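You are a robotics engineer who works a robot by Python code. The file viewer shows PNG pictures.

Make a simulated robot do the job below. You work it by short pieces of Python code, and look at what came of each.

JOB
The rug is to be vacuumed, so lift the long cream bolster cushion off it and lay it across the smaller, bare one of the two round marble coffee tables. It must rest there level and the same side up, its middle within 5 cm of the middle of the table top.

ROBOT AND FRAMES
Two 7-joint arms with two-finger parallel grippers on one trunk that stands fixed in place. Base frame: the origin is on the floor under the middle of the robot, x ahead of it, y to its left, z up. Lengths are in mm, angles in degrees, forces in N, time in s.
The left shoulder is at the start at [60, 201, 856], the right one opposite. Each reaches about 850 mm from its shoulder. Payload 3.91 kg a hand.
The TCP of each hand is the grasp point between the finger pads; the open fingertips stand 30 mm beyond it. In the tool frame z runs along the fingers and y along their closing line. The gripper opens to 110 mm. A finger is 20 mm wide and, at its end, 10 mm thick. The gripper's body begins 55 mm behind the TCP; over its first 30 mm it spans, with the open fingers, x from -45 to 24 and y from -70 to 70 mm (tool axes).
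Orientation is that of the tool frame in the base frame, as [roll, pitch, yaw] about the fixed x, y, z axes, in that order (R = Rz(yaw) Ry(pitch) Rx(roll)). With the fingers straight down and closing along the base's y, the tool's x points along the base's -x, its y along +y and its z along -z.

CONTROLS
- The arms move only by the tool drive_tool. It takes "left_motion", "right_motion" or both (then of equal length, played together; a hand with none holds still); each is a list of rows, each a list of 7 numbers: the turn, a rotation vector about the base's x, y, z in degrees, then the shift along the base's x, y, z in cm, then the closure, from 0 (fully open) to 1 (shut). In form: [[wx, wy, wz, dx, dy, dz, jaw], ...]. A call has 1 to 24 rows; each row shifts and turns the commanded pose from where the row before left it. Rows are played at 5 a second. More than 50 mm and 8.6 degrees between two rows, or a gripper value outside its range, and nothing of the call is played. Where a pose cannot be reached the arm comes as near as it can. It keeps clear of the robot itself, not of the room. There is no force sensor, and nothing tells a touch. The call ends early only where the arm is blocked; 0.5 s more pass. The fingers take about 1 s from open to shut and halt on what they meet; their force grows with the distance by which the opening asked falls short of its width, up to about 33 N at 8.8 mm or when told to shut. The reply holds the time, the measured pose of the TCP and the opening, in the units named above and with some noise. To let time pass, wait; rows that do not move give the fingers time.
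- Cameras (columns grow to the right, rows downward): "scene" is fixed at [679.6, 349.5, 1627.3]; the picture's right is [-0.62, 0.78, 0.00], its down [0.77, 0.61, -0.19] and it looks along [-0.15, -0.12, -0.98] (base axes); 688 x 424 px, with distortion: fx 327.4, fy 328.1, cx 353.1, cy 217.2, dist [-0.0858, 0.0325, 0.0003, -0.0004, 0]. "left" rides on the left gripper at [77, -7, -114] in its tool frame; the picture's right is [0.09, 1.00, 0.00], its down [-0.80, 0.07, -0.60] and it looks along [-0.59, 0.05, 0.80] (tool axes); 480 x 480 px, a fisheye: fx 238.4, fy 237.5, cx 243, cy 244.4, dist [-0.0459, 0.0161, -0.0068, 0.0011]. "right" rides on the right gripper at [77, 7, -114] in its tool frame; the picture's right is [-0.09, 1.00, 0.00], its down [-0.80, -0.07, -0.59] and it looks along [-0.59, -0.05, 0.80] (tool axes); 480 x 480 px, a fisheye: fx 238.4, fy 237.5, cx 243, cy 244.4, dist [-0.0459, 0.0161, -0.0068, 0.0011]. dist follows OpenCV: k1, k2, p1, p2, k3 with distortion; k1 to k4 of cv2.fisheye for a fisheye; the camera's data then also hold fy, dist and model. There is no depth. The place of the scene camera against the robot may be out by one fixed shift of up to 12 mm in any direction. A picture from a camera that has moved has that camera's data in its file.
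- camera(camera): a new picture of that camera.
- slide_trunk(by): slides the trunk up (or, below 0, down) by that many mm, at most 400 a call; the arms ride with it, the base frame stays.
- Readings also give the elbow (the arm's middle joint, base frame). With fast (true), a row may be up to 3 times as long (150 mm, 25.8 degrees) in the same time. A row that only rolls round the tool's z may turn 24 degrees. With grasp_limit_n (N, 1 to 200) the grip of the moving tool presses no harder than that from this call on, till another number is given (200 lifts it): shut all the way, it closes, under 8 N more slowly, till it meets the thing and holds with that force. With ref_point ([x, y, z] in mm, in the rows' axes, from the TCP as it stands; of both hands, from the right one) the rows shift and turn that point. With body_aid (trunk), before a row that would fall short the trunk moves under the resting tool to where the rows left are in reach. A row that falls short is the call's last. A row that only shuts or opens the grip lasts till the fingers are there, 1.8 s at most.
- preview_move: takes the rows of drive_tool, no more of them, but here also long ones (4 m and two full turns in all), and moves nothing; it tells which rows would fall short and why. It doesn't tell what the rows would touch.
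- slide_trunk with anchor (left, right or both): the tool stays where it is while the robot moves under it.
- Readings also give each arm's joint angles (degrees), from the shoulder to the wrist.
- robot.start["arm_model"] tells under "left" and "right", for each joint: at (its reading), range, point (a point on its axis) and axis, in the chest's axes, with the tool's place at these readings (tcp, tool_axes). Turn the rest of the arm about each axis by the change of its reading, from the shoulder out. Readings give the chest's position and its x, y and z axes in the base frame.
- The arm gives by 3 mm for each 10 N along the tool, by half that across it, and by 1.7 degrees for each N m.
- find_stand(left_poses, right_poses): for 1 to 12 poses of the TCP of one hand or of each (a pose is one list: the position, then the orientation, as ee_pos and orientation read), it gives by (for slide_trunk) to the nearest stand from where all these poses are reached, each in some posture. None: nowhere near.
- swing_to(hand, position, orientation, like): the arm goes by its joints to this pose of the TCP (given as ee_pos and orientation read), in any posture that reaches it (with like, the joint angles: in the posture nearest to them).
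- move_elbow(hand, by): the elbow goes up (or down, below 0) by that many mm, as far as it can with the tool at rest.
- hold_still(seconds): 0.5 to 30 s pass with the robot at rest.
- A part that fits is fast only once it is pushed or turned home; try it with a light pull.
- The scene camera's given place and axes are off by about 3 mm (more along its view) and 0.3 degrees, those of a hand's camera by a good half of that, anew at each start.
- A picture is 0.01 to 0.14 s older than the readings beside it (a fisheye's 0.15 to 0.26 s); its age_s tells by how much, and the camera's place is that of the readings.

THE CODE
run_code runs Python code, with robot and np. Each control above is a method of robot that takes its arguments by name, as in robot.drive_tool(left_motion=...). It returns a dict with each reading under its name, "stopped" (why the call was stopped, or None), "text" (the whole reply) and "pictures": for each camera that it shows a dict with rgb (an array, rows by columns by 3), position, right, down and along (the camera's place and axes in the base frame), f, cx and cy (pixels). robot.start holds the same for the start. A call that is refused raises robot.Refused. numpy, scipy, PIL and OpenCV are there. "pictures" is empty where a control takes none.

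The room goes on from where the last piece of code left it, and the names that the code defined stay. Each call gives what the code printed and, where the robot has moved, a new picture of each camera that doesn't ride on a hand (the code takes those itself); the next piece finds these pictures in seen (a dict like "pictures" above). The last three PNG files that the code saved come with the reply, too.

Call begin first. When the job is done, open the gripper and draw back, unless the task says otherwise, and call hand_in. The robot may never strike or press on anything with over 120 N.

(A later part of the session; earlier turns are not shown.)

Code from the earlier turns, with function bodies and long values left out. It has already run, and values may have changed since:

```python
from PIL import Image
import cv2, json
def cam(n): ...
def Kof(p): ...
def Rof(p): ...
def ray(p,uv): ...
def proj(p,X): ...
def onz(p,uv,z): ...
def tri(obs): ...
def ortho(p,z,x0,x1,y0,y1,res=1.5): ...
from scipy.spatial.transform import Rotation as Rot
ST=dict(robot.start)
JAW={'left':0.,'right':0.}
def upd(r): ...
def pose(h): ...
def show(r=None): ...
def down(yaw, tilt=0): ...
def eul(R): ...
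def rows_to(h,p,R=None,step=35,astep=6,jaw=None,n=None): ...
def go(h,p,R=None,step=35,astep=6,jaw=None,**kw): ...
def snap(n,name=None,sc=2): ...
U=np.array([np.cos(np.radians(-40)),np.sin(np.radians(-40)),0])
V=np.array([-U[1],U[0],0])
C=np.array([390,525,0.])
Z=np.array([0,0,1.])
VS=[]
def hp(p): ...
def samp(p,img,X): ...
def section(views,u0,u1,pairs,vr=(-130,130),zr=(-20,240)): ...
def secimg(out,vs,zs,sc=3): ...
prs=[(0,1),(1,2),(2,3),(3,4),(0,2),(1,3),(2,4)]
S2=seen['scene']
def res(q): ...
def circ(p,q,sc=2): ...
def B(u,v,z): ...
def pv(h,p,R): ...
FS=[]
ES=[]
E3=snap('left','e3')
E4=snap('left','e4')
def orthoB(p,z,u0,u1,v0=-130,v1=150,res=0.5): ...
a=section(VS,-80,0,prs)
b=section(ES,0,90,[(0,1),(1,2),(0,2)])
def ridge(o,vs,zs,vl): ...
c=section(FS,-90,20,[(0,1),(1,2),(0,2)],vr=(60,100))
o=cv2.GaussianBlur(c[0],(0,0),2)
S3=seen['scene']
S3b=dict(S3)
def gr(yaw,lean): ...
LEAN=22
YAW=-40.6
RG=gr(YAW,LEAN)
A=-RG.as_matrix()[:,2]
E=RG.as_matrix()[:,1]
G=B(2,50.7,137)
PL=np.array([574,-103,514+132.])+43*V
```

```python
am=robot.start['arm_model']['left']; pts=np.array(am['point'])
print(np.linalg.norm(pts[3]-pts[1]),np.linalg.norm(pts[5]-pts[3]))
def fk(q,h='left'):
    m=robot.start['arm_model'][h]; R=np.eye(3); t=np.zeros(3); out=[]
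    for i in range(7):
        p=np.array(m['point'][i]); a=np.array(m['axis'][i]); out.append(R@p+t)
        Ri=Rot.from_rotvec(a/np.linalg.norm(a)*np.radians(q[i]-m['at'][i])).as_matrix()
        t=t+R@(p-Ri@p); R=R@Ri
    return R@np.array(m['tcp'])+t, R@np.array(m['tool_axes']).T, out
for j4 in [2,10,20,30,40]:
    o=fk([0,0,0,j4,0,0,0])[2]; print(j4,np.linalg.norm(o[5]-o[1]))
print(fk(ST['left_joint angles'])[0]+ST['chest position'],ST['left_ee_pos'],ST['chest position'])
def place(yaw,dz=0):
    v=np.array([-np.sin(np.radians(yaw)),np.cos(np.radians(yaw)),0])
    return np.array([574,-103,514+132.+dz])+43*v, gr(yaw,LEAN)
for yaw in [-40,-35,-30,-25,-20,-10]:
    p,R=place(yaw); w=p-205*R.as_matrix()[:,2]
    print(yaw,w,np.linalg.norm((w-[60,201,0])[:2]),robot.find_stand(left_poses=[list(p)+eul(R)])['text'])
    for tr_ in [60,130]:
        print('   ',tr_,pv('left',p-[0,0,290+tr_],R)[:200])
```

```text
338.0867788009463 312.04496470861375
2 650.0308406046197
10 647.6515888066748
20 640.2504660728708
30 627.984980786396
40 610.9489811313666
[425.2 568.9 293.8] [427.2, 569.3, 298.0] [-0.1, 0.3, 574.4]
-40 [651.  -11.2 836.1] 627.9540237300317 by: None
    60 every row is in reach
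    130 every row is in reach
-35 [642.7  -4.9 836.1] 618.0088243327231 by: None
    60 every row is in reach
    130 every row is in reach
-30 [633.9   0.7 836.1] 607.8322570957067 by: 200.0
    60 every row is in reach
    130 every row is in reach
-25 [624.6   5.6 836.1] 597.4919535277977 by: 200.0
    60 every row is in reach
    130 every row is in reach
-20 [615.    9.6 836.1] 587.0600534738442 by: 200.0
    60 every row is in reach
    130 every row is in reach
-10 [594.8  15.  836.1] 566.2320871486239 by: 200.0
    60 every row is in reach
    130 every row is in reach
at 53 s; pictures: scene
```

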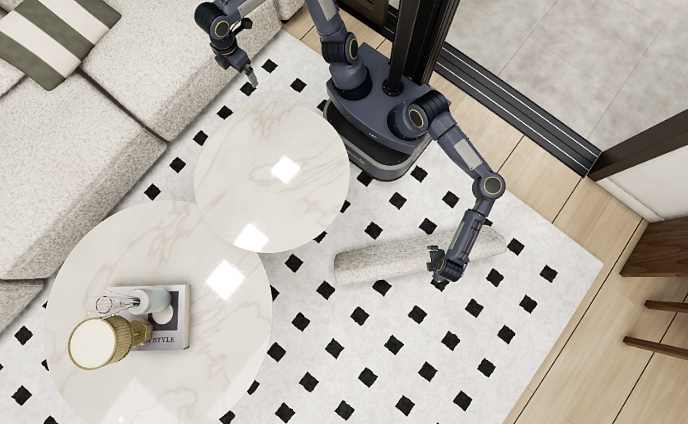

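```python
upd(robot.slide_trunk(by=-10))
go('left',G+90*A,RG,step=20); upd(robot.hold_still(seconds=0.5)); g0=snap('left','g0')
go('left',G+45*A,RG,step=12); upd(robot.hold_still(seconds=0.5)); g1=snap('left','g1')
def inB(p): d=np.array(p)-C; return np.array([d@U,d@V,d[2]])
print(inB(ST['left_ee_pos']),inB(G+45*A))
```

```text
left [444.5, 585.9, 220.2] [-157.7, 0.4, 139.3] 110.1 [56.6, 86.2, 71.8, 20.3, -82.1, 96.8, -76.0] elbow [245.2, 474.4, 480.6] [0.0, 590.0]
left [434.3, 573.6, 177.9] [-158.2, -0.1, 139.4] 110.1 [59.4, 89.1, 69.8, 25.1, -82.0, 92.0, -73.3] elbow [231.6, 473.3, 461.4] [0.0, 590.0]
[  2.8  66.3 178.4] [  2.2  67.6 178.7]
at 57 s; pictures: scene, g0.png, g1.png
```

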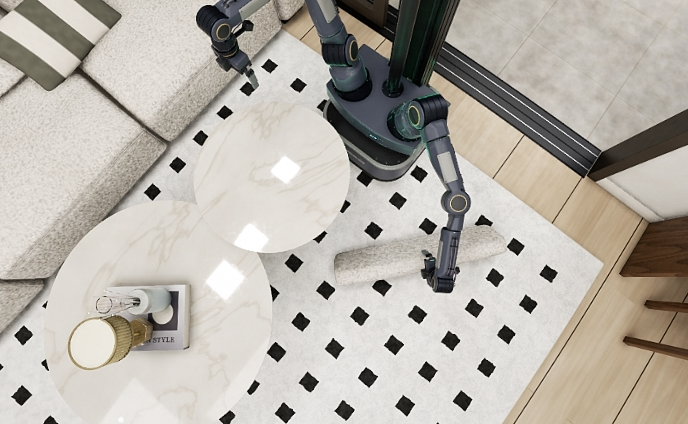

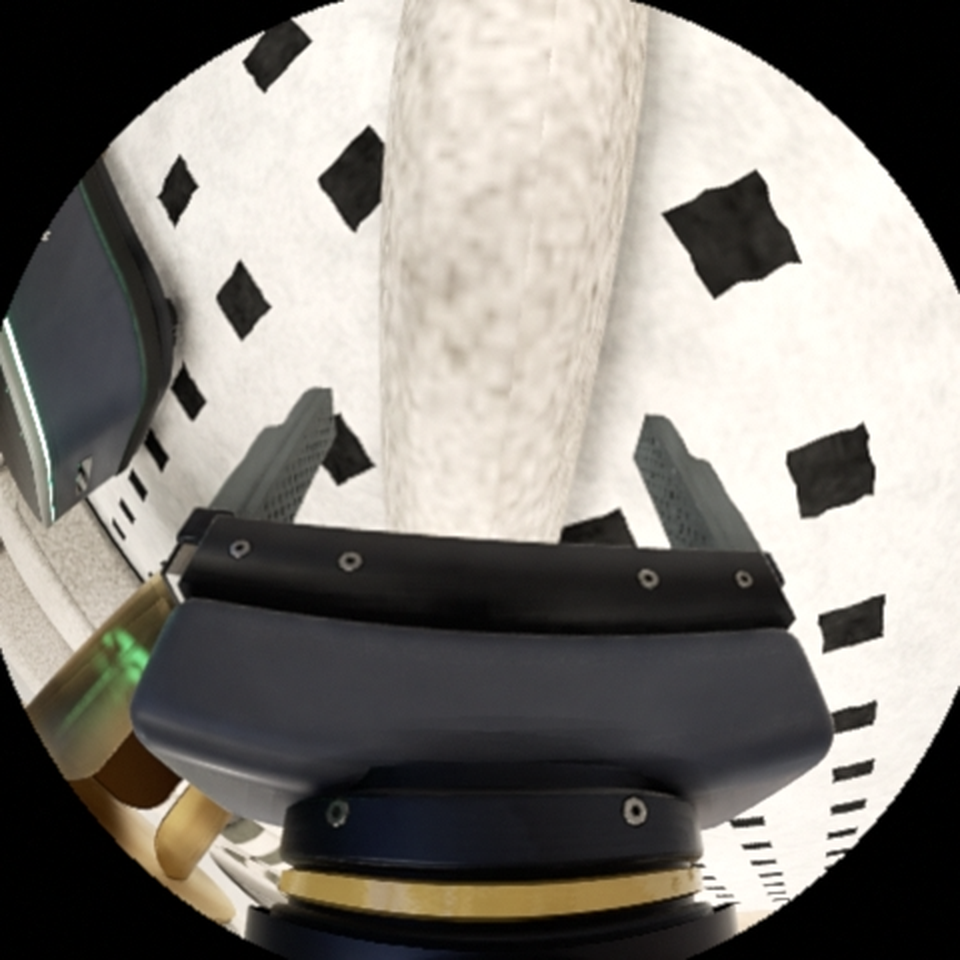

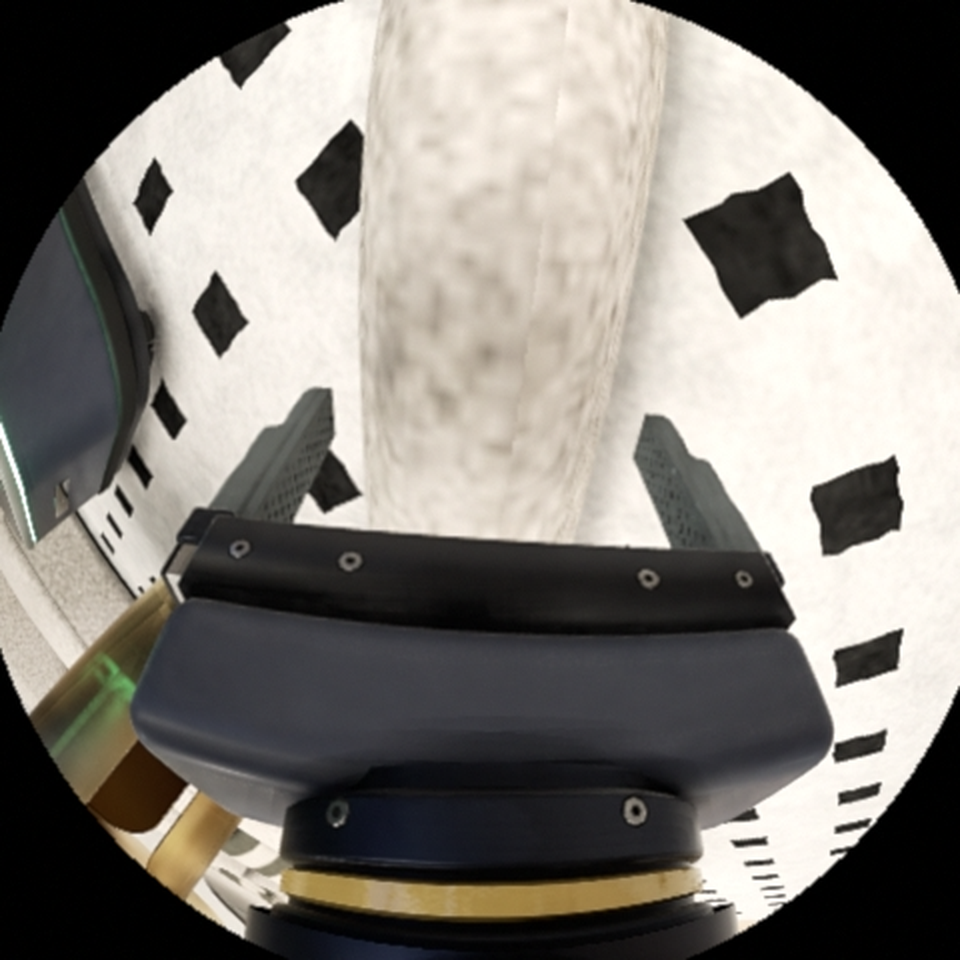

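```python
go('left',G+15*A,RG,step=8); upd(robot.hold_still(seconds=0.5)); print(inB(ST['left_ee_pos']),inB(G+15*A))
go('left',G,RG,step=4); upd(robot.hold_still(seconds=0.5)); g2=snap('left','g2')
print(inB(ST['left_ee_pos']),inB(G),ST['left_orientation'])
```

```text
left [428.0, 569.2, 151.3] [-157.9, -0.1, 139.3] 110.1 [59.6, 92.1, 71.6, 24.0, -84.7, 90.3, -73.9] elbow [229.2, 469.9, 445.1] [0.0, 590.0]
[  1.   58.7 150.9] [  2.1  56.3 150.9]
left [422.8, 560.0, 137.7] [-158.2, -0.2, 139.3] 110.1 [60.9, 93.0, 70.8, 26.4, -84.7, 88.6, -72.5] elbow [226.4, 473.6, 441.4] [0.0, 590.0]
[  2.8  47.7 137.7] [  2.   50.7 137. ] [-158.1, -0.1, 139.4]
at 61 s; pictures: scene, g2.png
```

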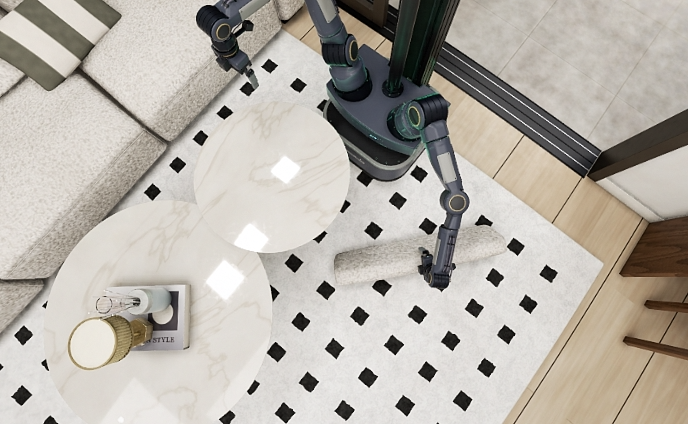

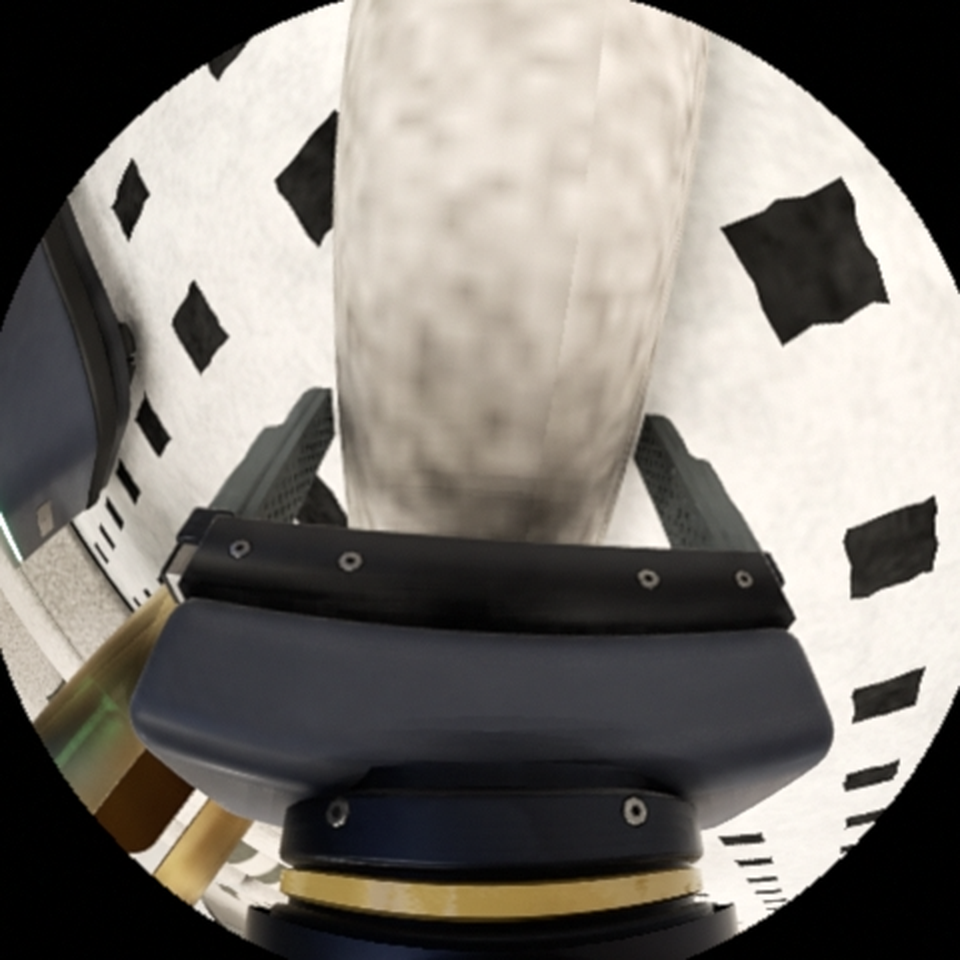

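```python
def rel(h,d,w=(0,0,0),n=1,jaw=None,**kw):
    if jaw is not None: JAW[h]=jaw
    rows=[[*[float(x)/n for x in w],*[float(x)/n/10 for x in d],float(JAW[h])]]*n
    for i in range(0,n,24):
        r=upd(robot.drive_tool(**{h+'_motion':rows[i:i+24]},**kw))
        if r['stopped']: print('STOPPED',r['stopped'],r['text']); break
    print(h,ST[h+'_ee_pos'],ST[h+'_orientation'],ST[h+'_grip_width'],ST[h+'_joint angles'],'elbow',ST[h+'_elbow'],ST['trunk travel left (down, up)'])
    return r
rel('left',2*E,n=1)
rel('left',[0,0,0],n=3,jaw=0.12)
rel('left',[0,0,0],n=4,jaw=1.0)
upd(robot.hold_still(seconds=1.0)); print(ST['left_grip_width'],inB(ST['left_ee_pos'])); g3=snap('left','g3')
```

```text
left [423.8, 563.0, 138.1] [-158.1, -0.1, 139.4] 110.1 [60.0, 93.3, 70.8, 24.4, -84.6, 88.8, -73.5] elbow [228.5, 470.7, 437.7] [0.0, 590.0]
left [423.5, 562.7, 138.2] [-157.6, -0.1, 139.4] 98.7 [59.7, 93.4, 70.8, 23.6, -84.4, 89.2, -74.0] elbow [231.5, 468.4, 436.5] [0.0, 590.0]
left [425.4, 563.9, 139.4] [-157.6, 0.3, 139.2] 81.0 [59.5, 93.3, 70.7, 23.1, -84.1, 89.3, -74.6] elbow [230.8, 468.0, 440.2] [0.0, 590.0]
80.5 [  2.1  52.7 139.5]
at 66 s; pictures: scene, g3.png
```

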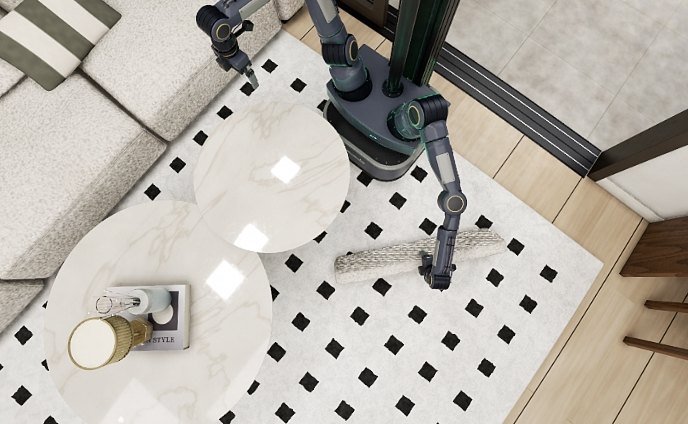

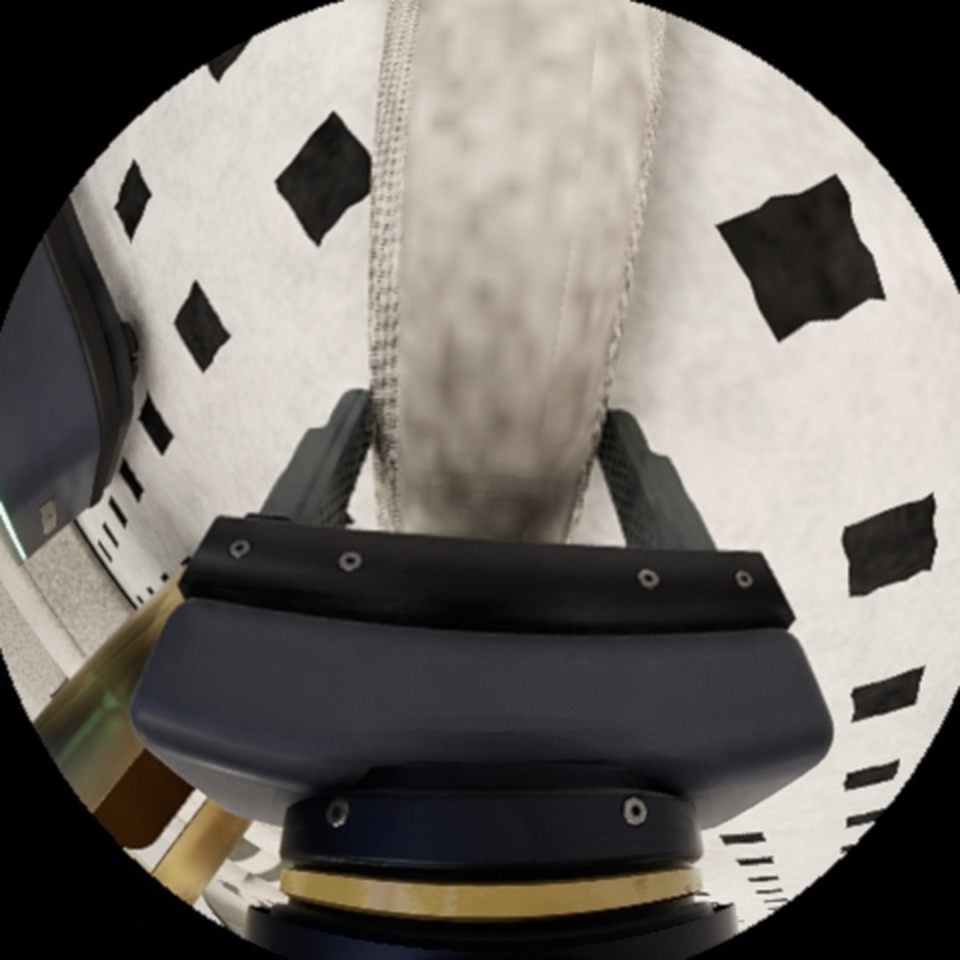

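```python
rel('left',[0,0,30],n=10)
upd(robot.hold_still(seconds=1.0)); print(ST['left_grip_width'],inB(ST['left_ee_pos']),ST['left_orientation']); g4=snap('left','g4')
s4=cam('scene')
def crop(p,x0,y0,x1,y1,sc=4): return cv2.resize(p['rgb'][y0:y1,x0:x1],None,fx=sc,fy=sc,interpolation=cv2.INTER_CUBIC)
Image.fromarray(np.vstack([crop(seen['scene'],310,200,540,310),crop(s4,310,200,540,310)])).save('c.png')
```

```text
left [424.0, 564.5, 165.9] [-158.2, 0.2, 139.5] 78.0 [63.0, 89.5, 70.4, 32.1, -82.9, 90.2, -69.8] elbow [215.2, 484.1, 457.6] [0.0, 590.0]
78.0 [  0.8  52.  165.5] [-158.1, 0.1, 139.4]
at 69 s; pictures: scene, g4.png, c.png
```

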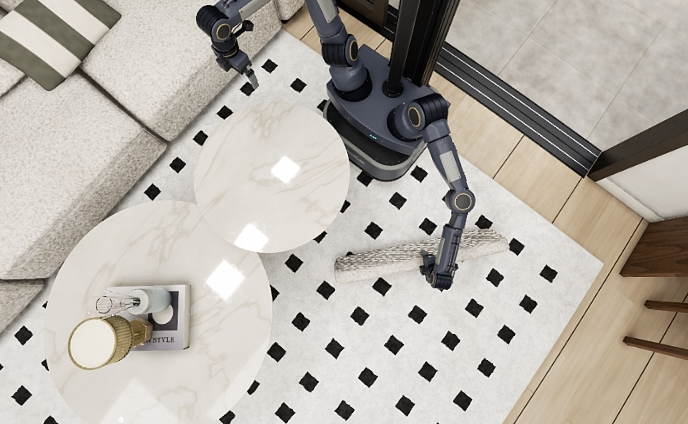

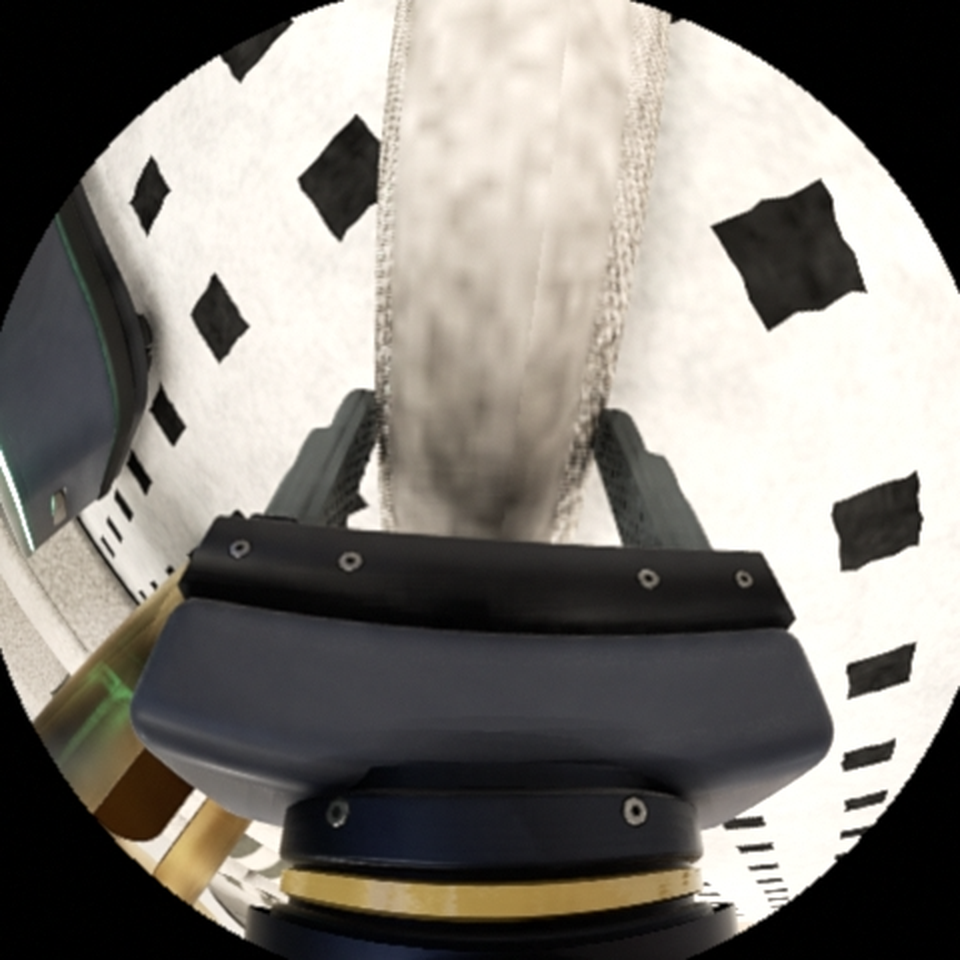

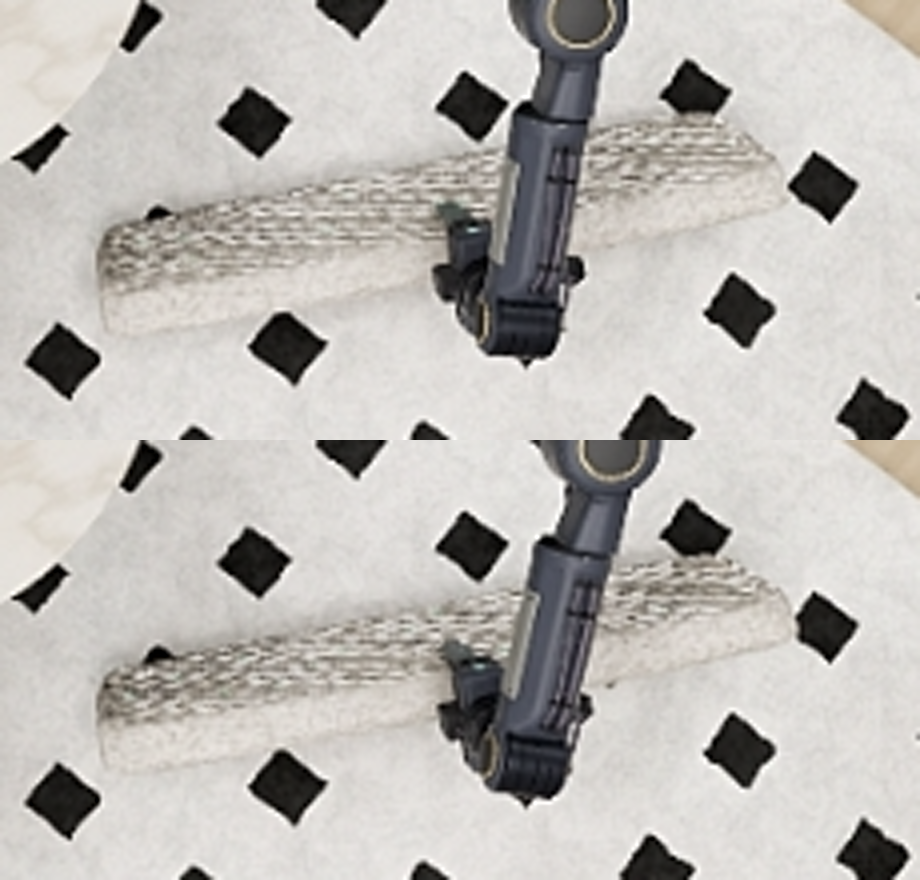

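```python
rel('left',[0,0,40]-10*U,n=10)
upd(robot.hold_still(seconds=0.5)); print(ST['left_grip_width']); g5=snap('left','g5')
upd(robot.hold_still(seconds=4)); print(ST['left_grip_width'],inB(ST['left_ee_pos']),ST['left_orientation']); g6=snap('left','g6')
def shift(a,b,box):
    x0,y0,x1,y1=box
    f=lambda p:(lambda g:cv2.GaussianBlur(g,(0,0),1)-cv2.GaussianBlur(g,(0,0),8))(cv2.cvtColor(p['rgb'],cv2.COLOR_RGB2GRAY).astype(np.float32))
    m=cv2.matchTemplate(f(b)[y0-20:y1+20,x0-20:x1+20],f(a)[y0:y1,x0:x1],cv2.TM_CCOEFF_NORMED)
    _,s,_,l=cv2.minMaxLoc(m); return (l[0]-20,l[1]-20,round(s,2))
BX=[(220,25,290,85),(215,100,285,160),(210,170,275,230)]
for a,b in [(g3,g4),(g4,g5),(g5,g6)]: print([shift(a,b,x) for x in BX])
```

```text
left [415.6, 569.8, 205.7] [-158.1, 0.1, 139.4] 78.0 [66.9, 84.8, 72.6, 40.4, -82.6, 93.7, -66.2] elbow [190.0, 504.6, 474.3] [0.0, 590.0]
78.0
78.0 [ -9.   50.9 205.7] [-158.1, 0.1, 139.4]
[(-11, 1, 0.79), (-11, -5, 0.74), (-8, -9, 0.7)]
[(0, 0, 0.99), (0, 0, 0.97), (0, 0, 0.98)]
[(0, 0, 1.0), (0, 0, 1.0), (0, 0, 1.0)]
at 77 s; pictures: scene, g5.png, g6.png
```

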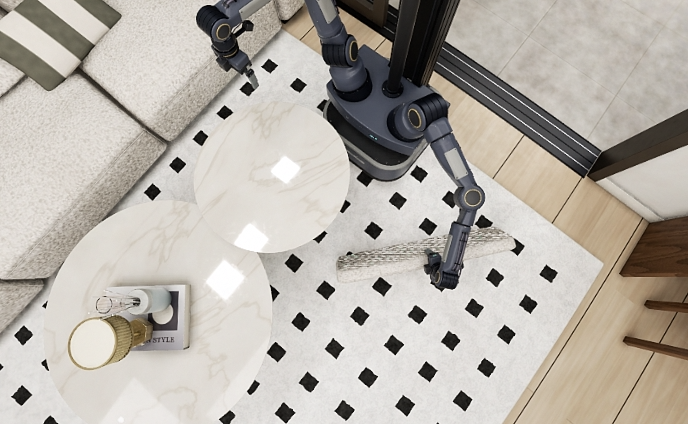

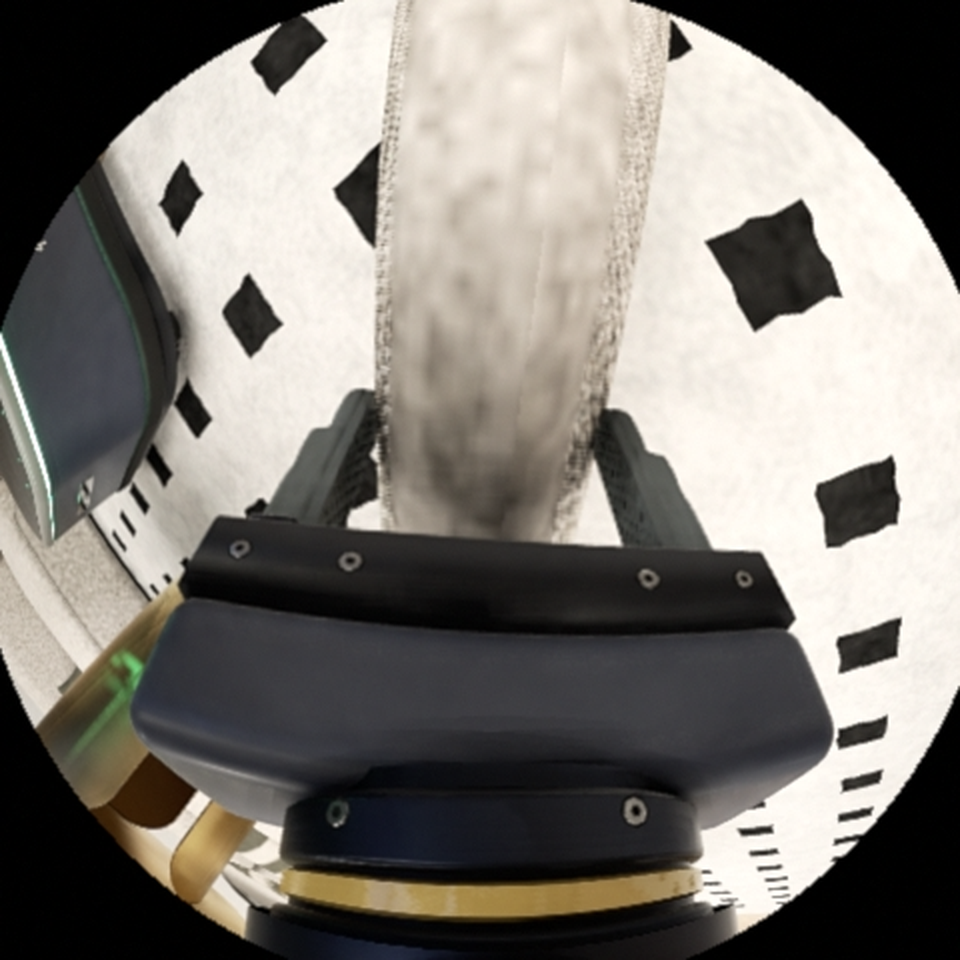

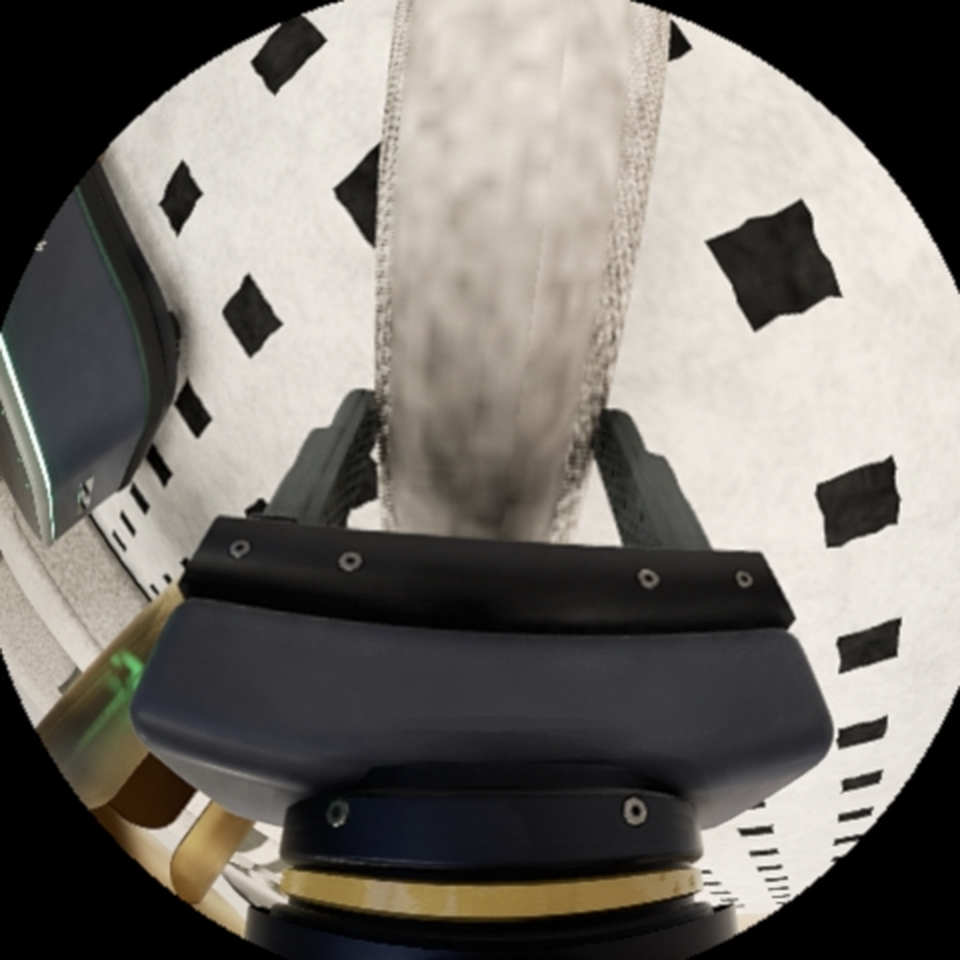

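```python
rel('left',-60*U,n=8)
t0=ST['clock']; upd(robot.slide_trunk(by=60)); print(ST['clock']-t0,ST['left_grip_width'],ST['left_ee_pos'])
upd(robot.hold_still(seconds=0.5)); g7=snap('left','g7'); print([shift(g6,g7,x) for x in BX])
```

```text
left [371.4, 607.5, 205.8] [-158.1, 0.1, 139.4] 78.0 [72.4, 84.2, 74.3, 40.2, -84.5, 94.4, -71.9] elbow [162.8, 515.2, 479.2] [0.0, 590.0]
1.2999999999999972 78.0 [372.2, 609.1, 265.3]
[(0, 0, 0.98), (0, 0, 0.98), (0, 0, 0.95)]
at 81 s; pictures: scene, g7.png
```

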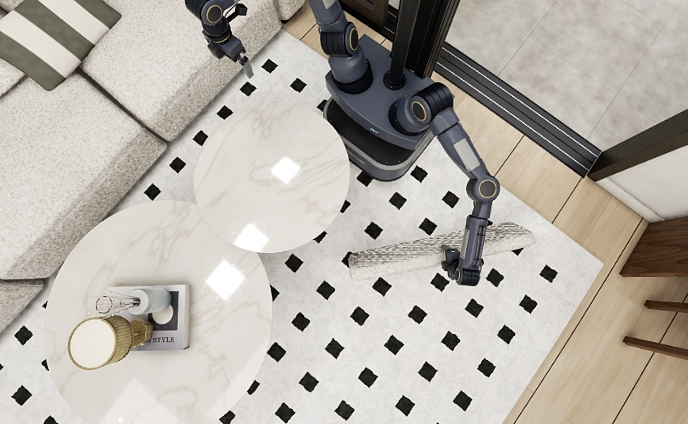

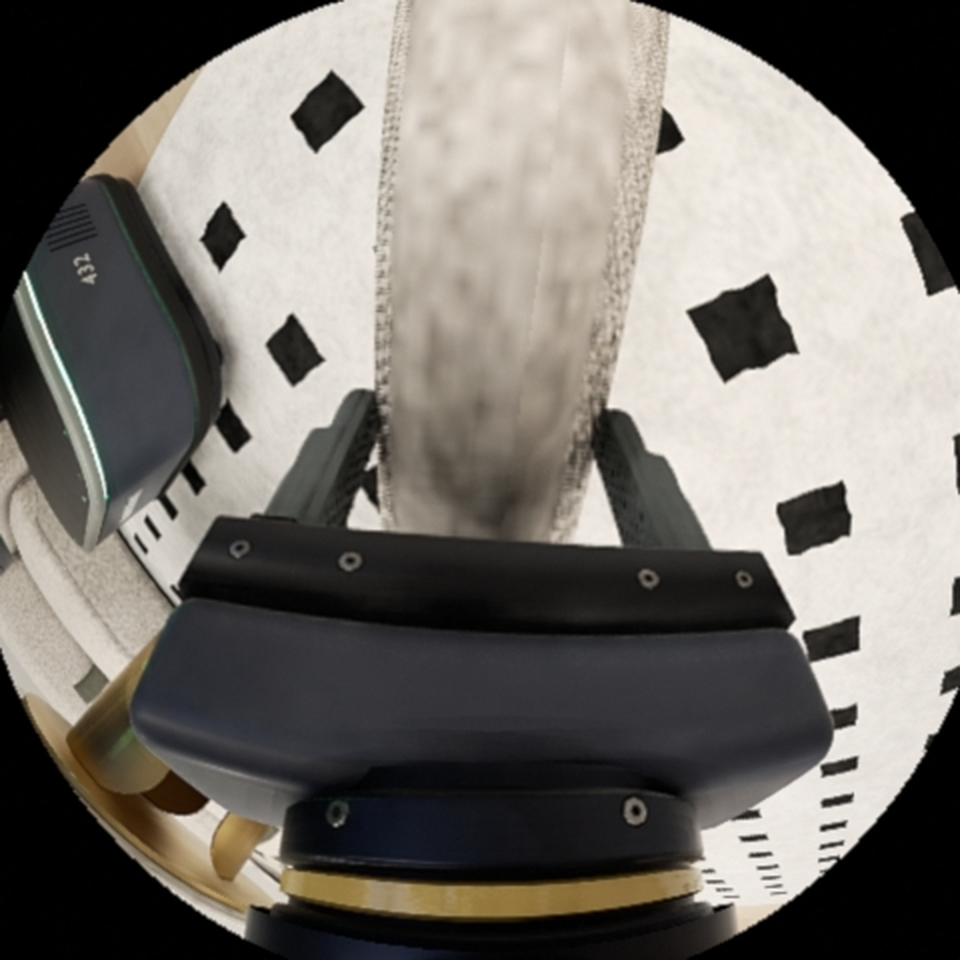

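```python
for d in (120,120,130):
    upd(robot.slide_trunk(by=d)); print(ST['left_grip_width'],ST['left_ee_pos'],ST['stopped'])
rel('left',[0,0,95],n=10)
upd(robot.hold_still(seconds=0.5)); g8=snap('left','g8'); print([shift(g6,g8,x) for x in BX]); R3=snap('right','r3'); show()
```

```text
78.0 [372.0, 609.0, 385.0] None
78.0 [371.5, 609.5, 505.4] None
78.0 [370.5, 608.1, 636.0] None
left [371.4, 609.7, 730.3] [-158.1, 0.0, 139.5] 78.0 [74.8, 74.4, 75.8, 48.5, -78.5, 100.9, -67.2] elbow [145.6, 526.3, 964.7] [-430.0, 160.0]
[(0, 0, 0.97), (0, 0, 0.96), (0, -1, 0.96)]
clock 89.9
left_ee_pos [372.4, 608.1, 729.4]
left_orientation [-158.1, 0.0, 139.4]
left_grip_width 78.0
left_joint angles [74.9, 74.3, 75.9, 48.8, -78.4, 101.0, -67.1]
left_elbow [144.9, 528.3, 962.2]
right_ee_pos [398.9, -329.8, 1131.5]
right_orientation [-180.0, -0.1, 180.0]
right_grip_width 110.0
right_joint angles [-19.7, 4.8, -22.9, 79.9, -18.1, 94.2, -4.6]
right_elbow [83.6, -307.6, 1309.8]
trunk travel left (down, up) [-430.0, 160.0]
stopped None
at 90 s; pictures: scene, g8.png, r3.png
```

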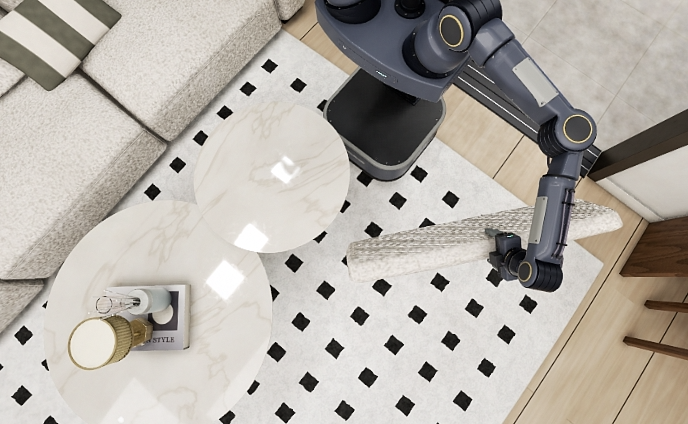

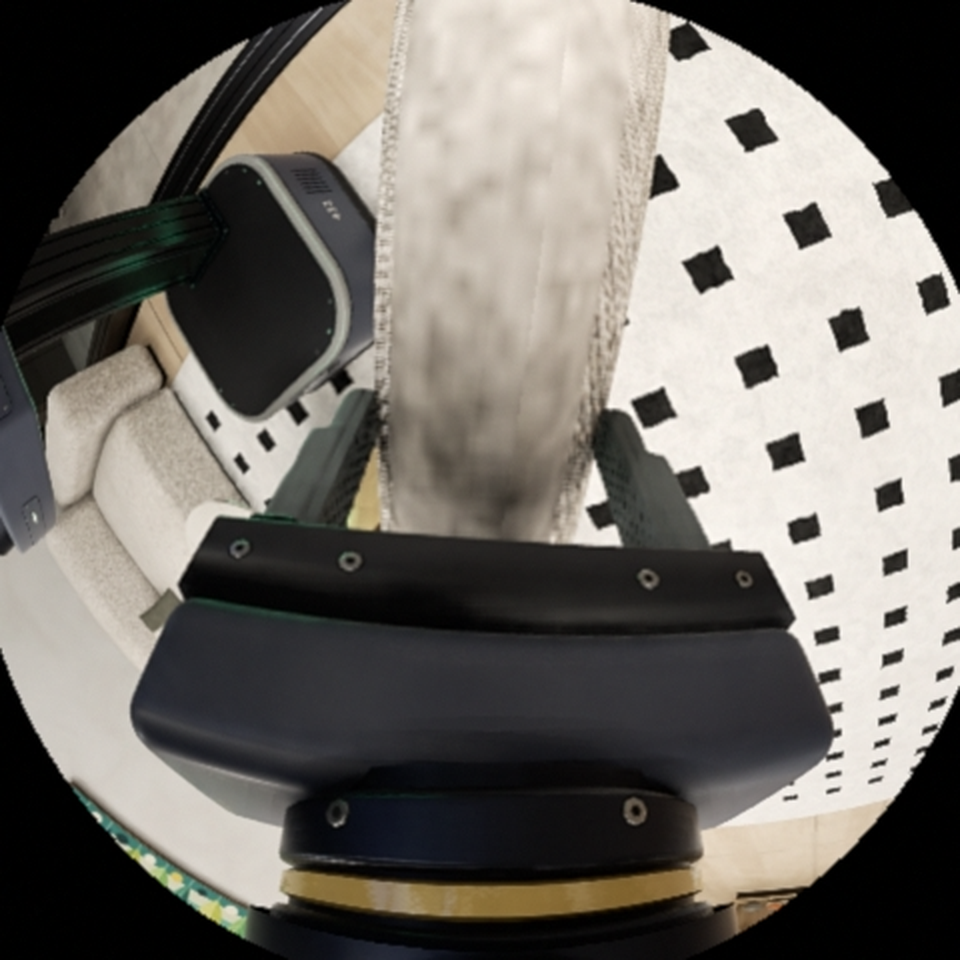

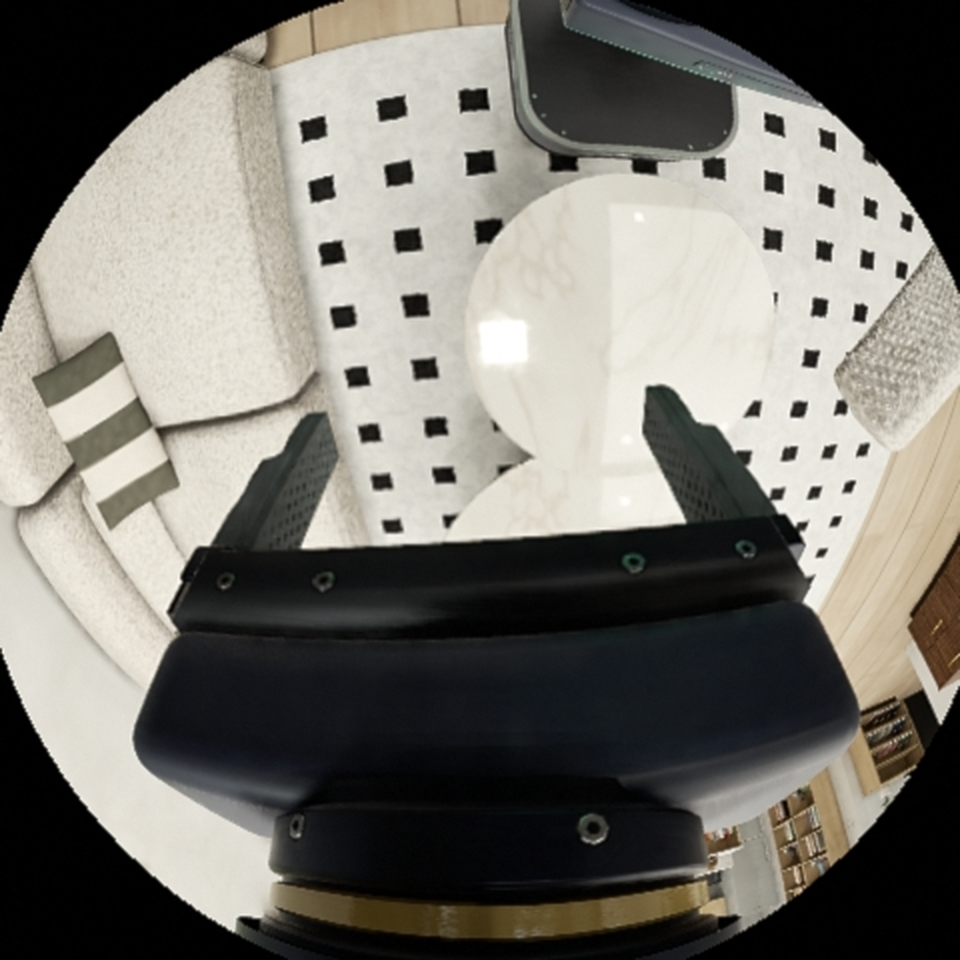

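```python
S4=seen['scene']
print('low corner',tri([(S4,(349.5,244)),(R3,(419,189))]))
print('top corner',tri([(S4,(352,279)),(R3,(448,223))]))
print('LED',tri([(S4,(381,74)),(g8,(18.5,257.5))]))
p0,R0=pose('left')
def model(p,R):
    # the grasp-time outline, carried with the hand
    out=[]
    for u in (-394,398):
        for v,z in [(-78,8),(-78,25),(-40,88),(0,137),(30,160),(70,158),(87,95),(86,8)]:
            out.append(p+(R*RG.inv()).apply(B(u,v,z)-G))
    return np.array(out)
def ov(pic,X,sc=2):
    im=cv2.resize(pic['rgb'],None,fx=sc,fy=sc,interpolation=cv2.INTER_CUBIC)
    uv=((proj(pic,X)+.5)*sc).astype(int)
    for k in (0,8): cv2.polylines(im,[uv[k:k+8].reshape(-1,1,2)],True,(255,0,0),1)
    return im
M=model(p0,R0); print(M[[0,5,8,13]])
Image.fromarray(ov(S4,M)).save('a.png'); Image.fromarray(ov(R3,M)).save('b.png')
pp,RP=place(-40.6,80); print(pp, pv('left',pp,RP))
```

```text
low corner (array([600.9, 275.1, 610.6]), [2.0, 2.0])
top corner (array([673.4, 351.4, 737.5]), [9.1, 9.1])
LED (array([172.6,  49.4, 778.3]), [2.6, 2.6])
[[-13.5 764.2 600.2]
 [ 81.4 877.4 750.4]
 [593.2 255.1 600.2]
 [688.1 368.3 750.4]]
[602.  -70.4 726. ] every row is in reach
at 90 s; pictures: scene, a.png, b.png
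```

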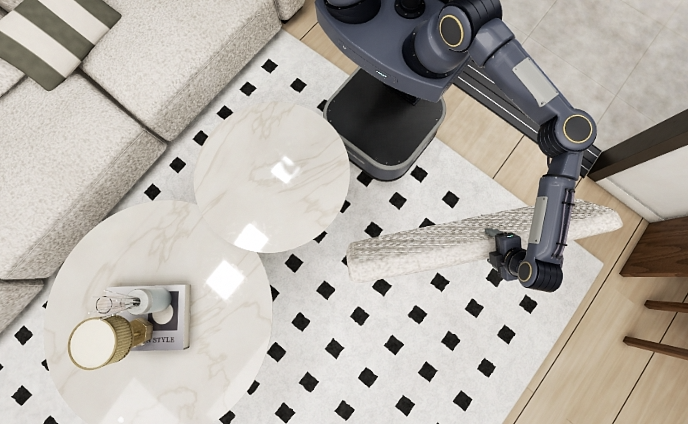

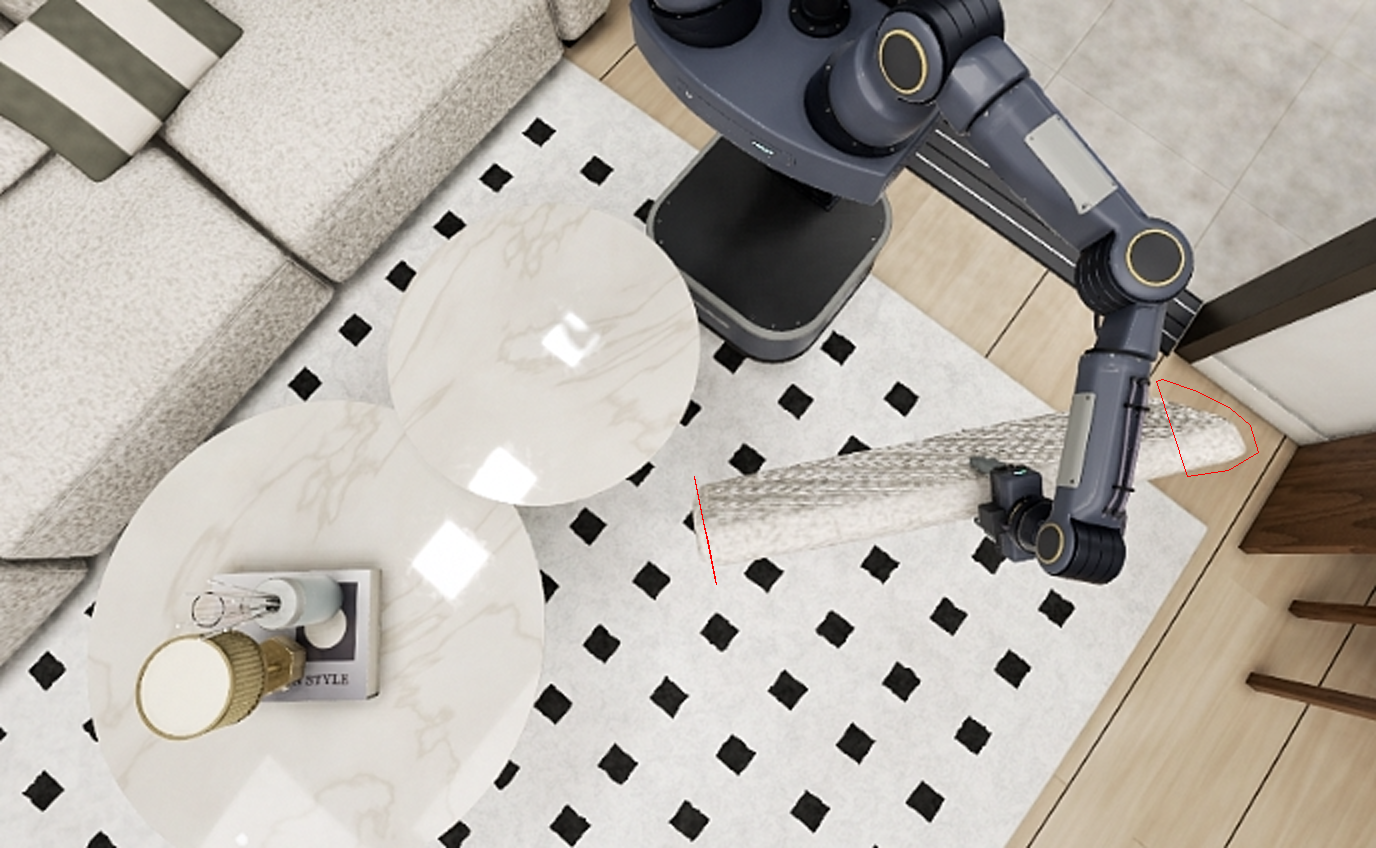

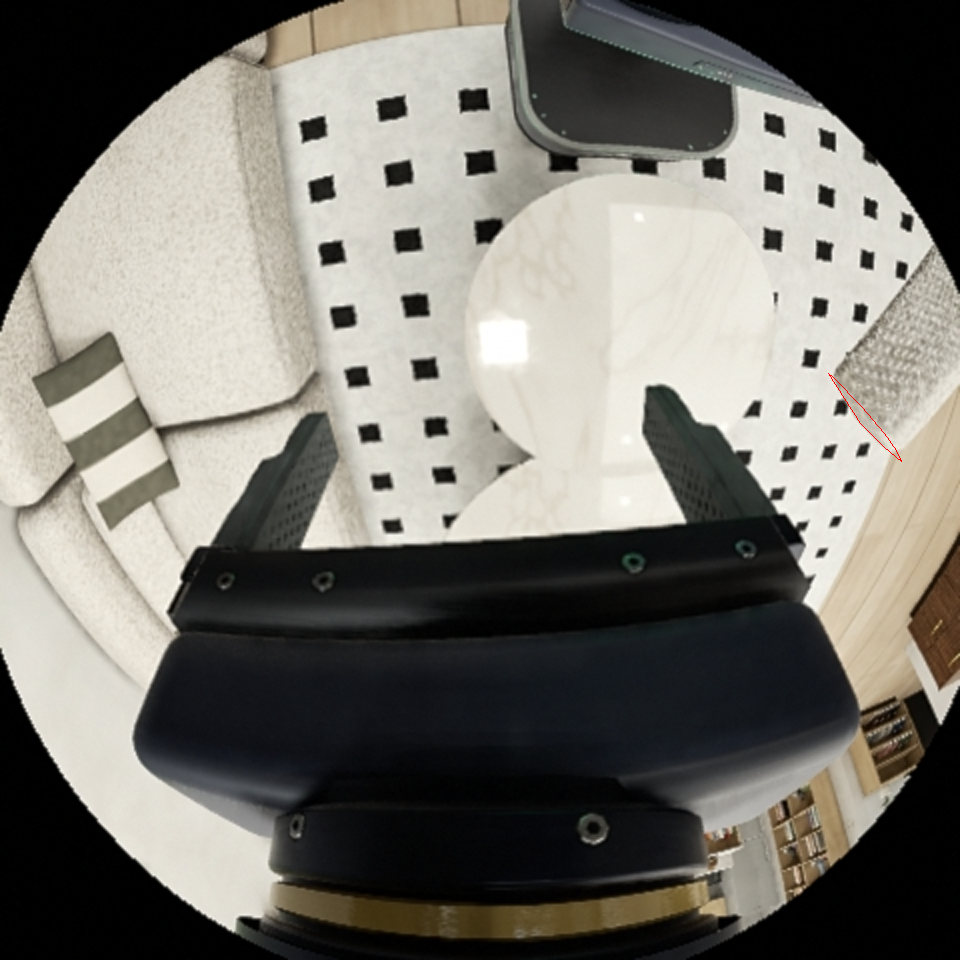

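```python
def ease(h,d,n,w=(0,0,0)):
    k=np.sin(np.pi*(np.arange(n)+.5)/n)**0.7; k/=k.sum()
    rows=[[*[float(x*f) for x in w],*[float(x*f/10) for x in d],float(JAW[h])] for f in k]
    t=robot.preview_move(**{h+'_motion':rows})['text']
    if 'every row' not in t: print(t); return
    r=upd(robot.drive_tool(**{h+'_motion':rows}))
    if r['stopped']: print('STOPPED',r['text'])
    print(h,ST[h+'_ee_pos'],ST[h+'_orientation'],ST[h+'_grip_width'],ST[h+'_joint angles'],'elbow',ST[h+'_elbow'],ST['trunk travel left (down, up)'])
ease('left',np.array([570,290,730])-pose('left')[0],22)
upd(robot.hold_still(seconds=0.5)); g9=snap('left','g9'); print([shift(g6,g9,x) for x in BX]); R4=snap('right','r4')
```

```text
left [568.4, 288.6, 730.7] [-158.1, 0.0, 139.4] 78.0 [41.0, 84.7, 75.8, 53.8, -77.5, 96.1, -26.9] elbow [313.9, 417.9, 937.8] [-430.0, 160.0]
[(0, 0, 0.98), (0, 0, 0.96), (0, 0, 0.87)]
at 96 s; pictures: scene, g9.png, r4.png
```

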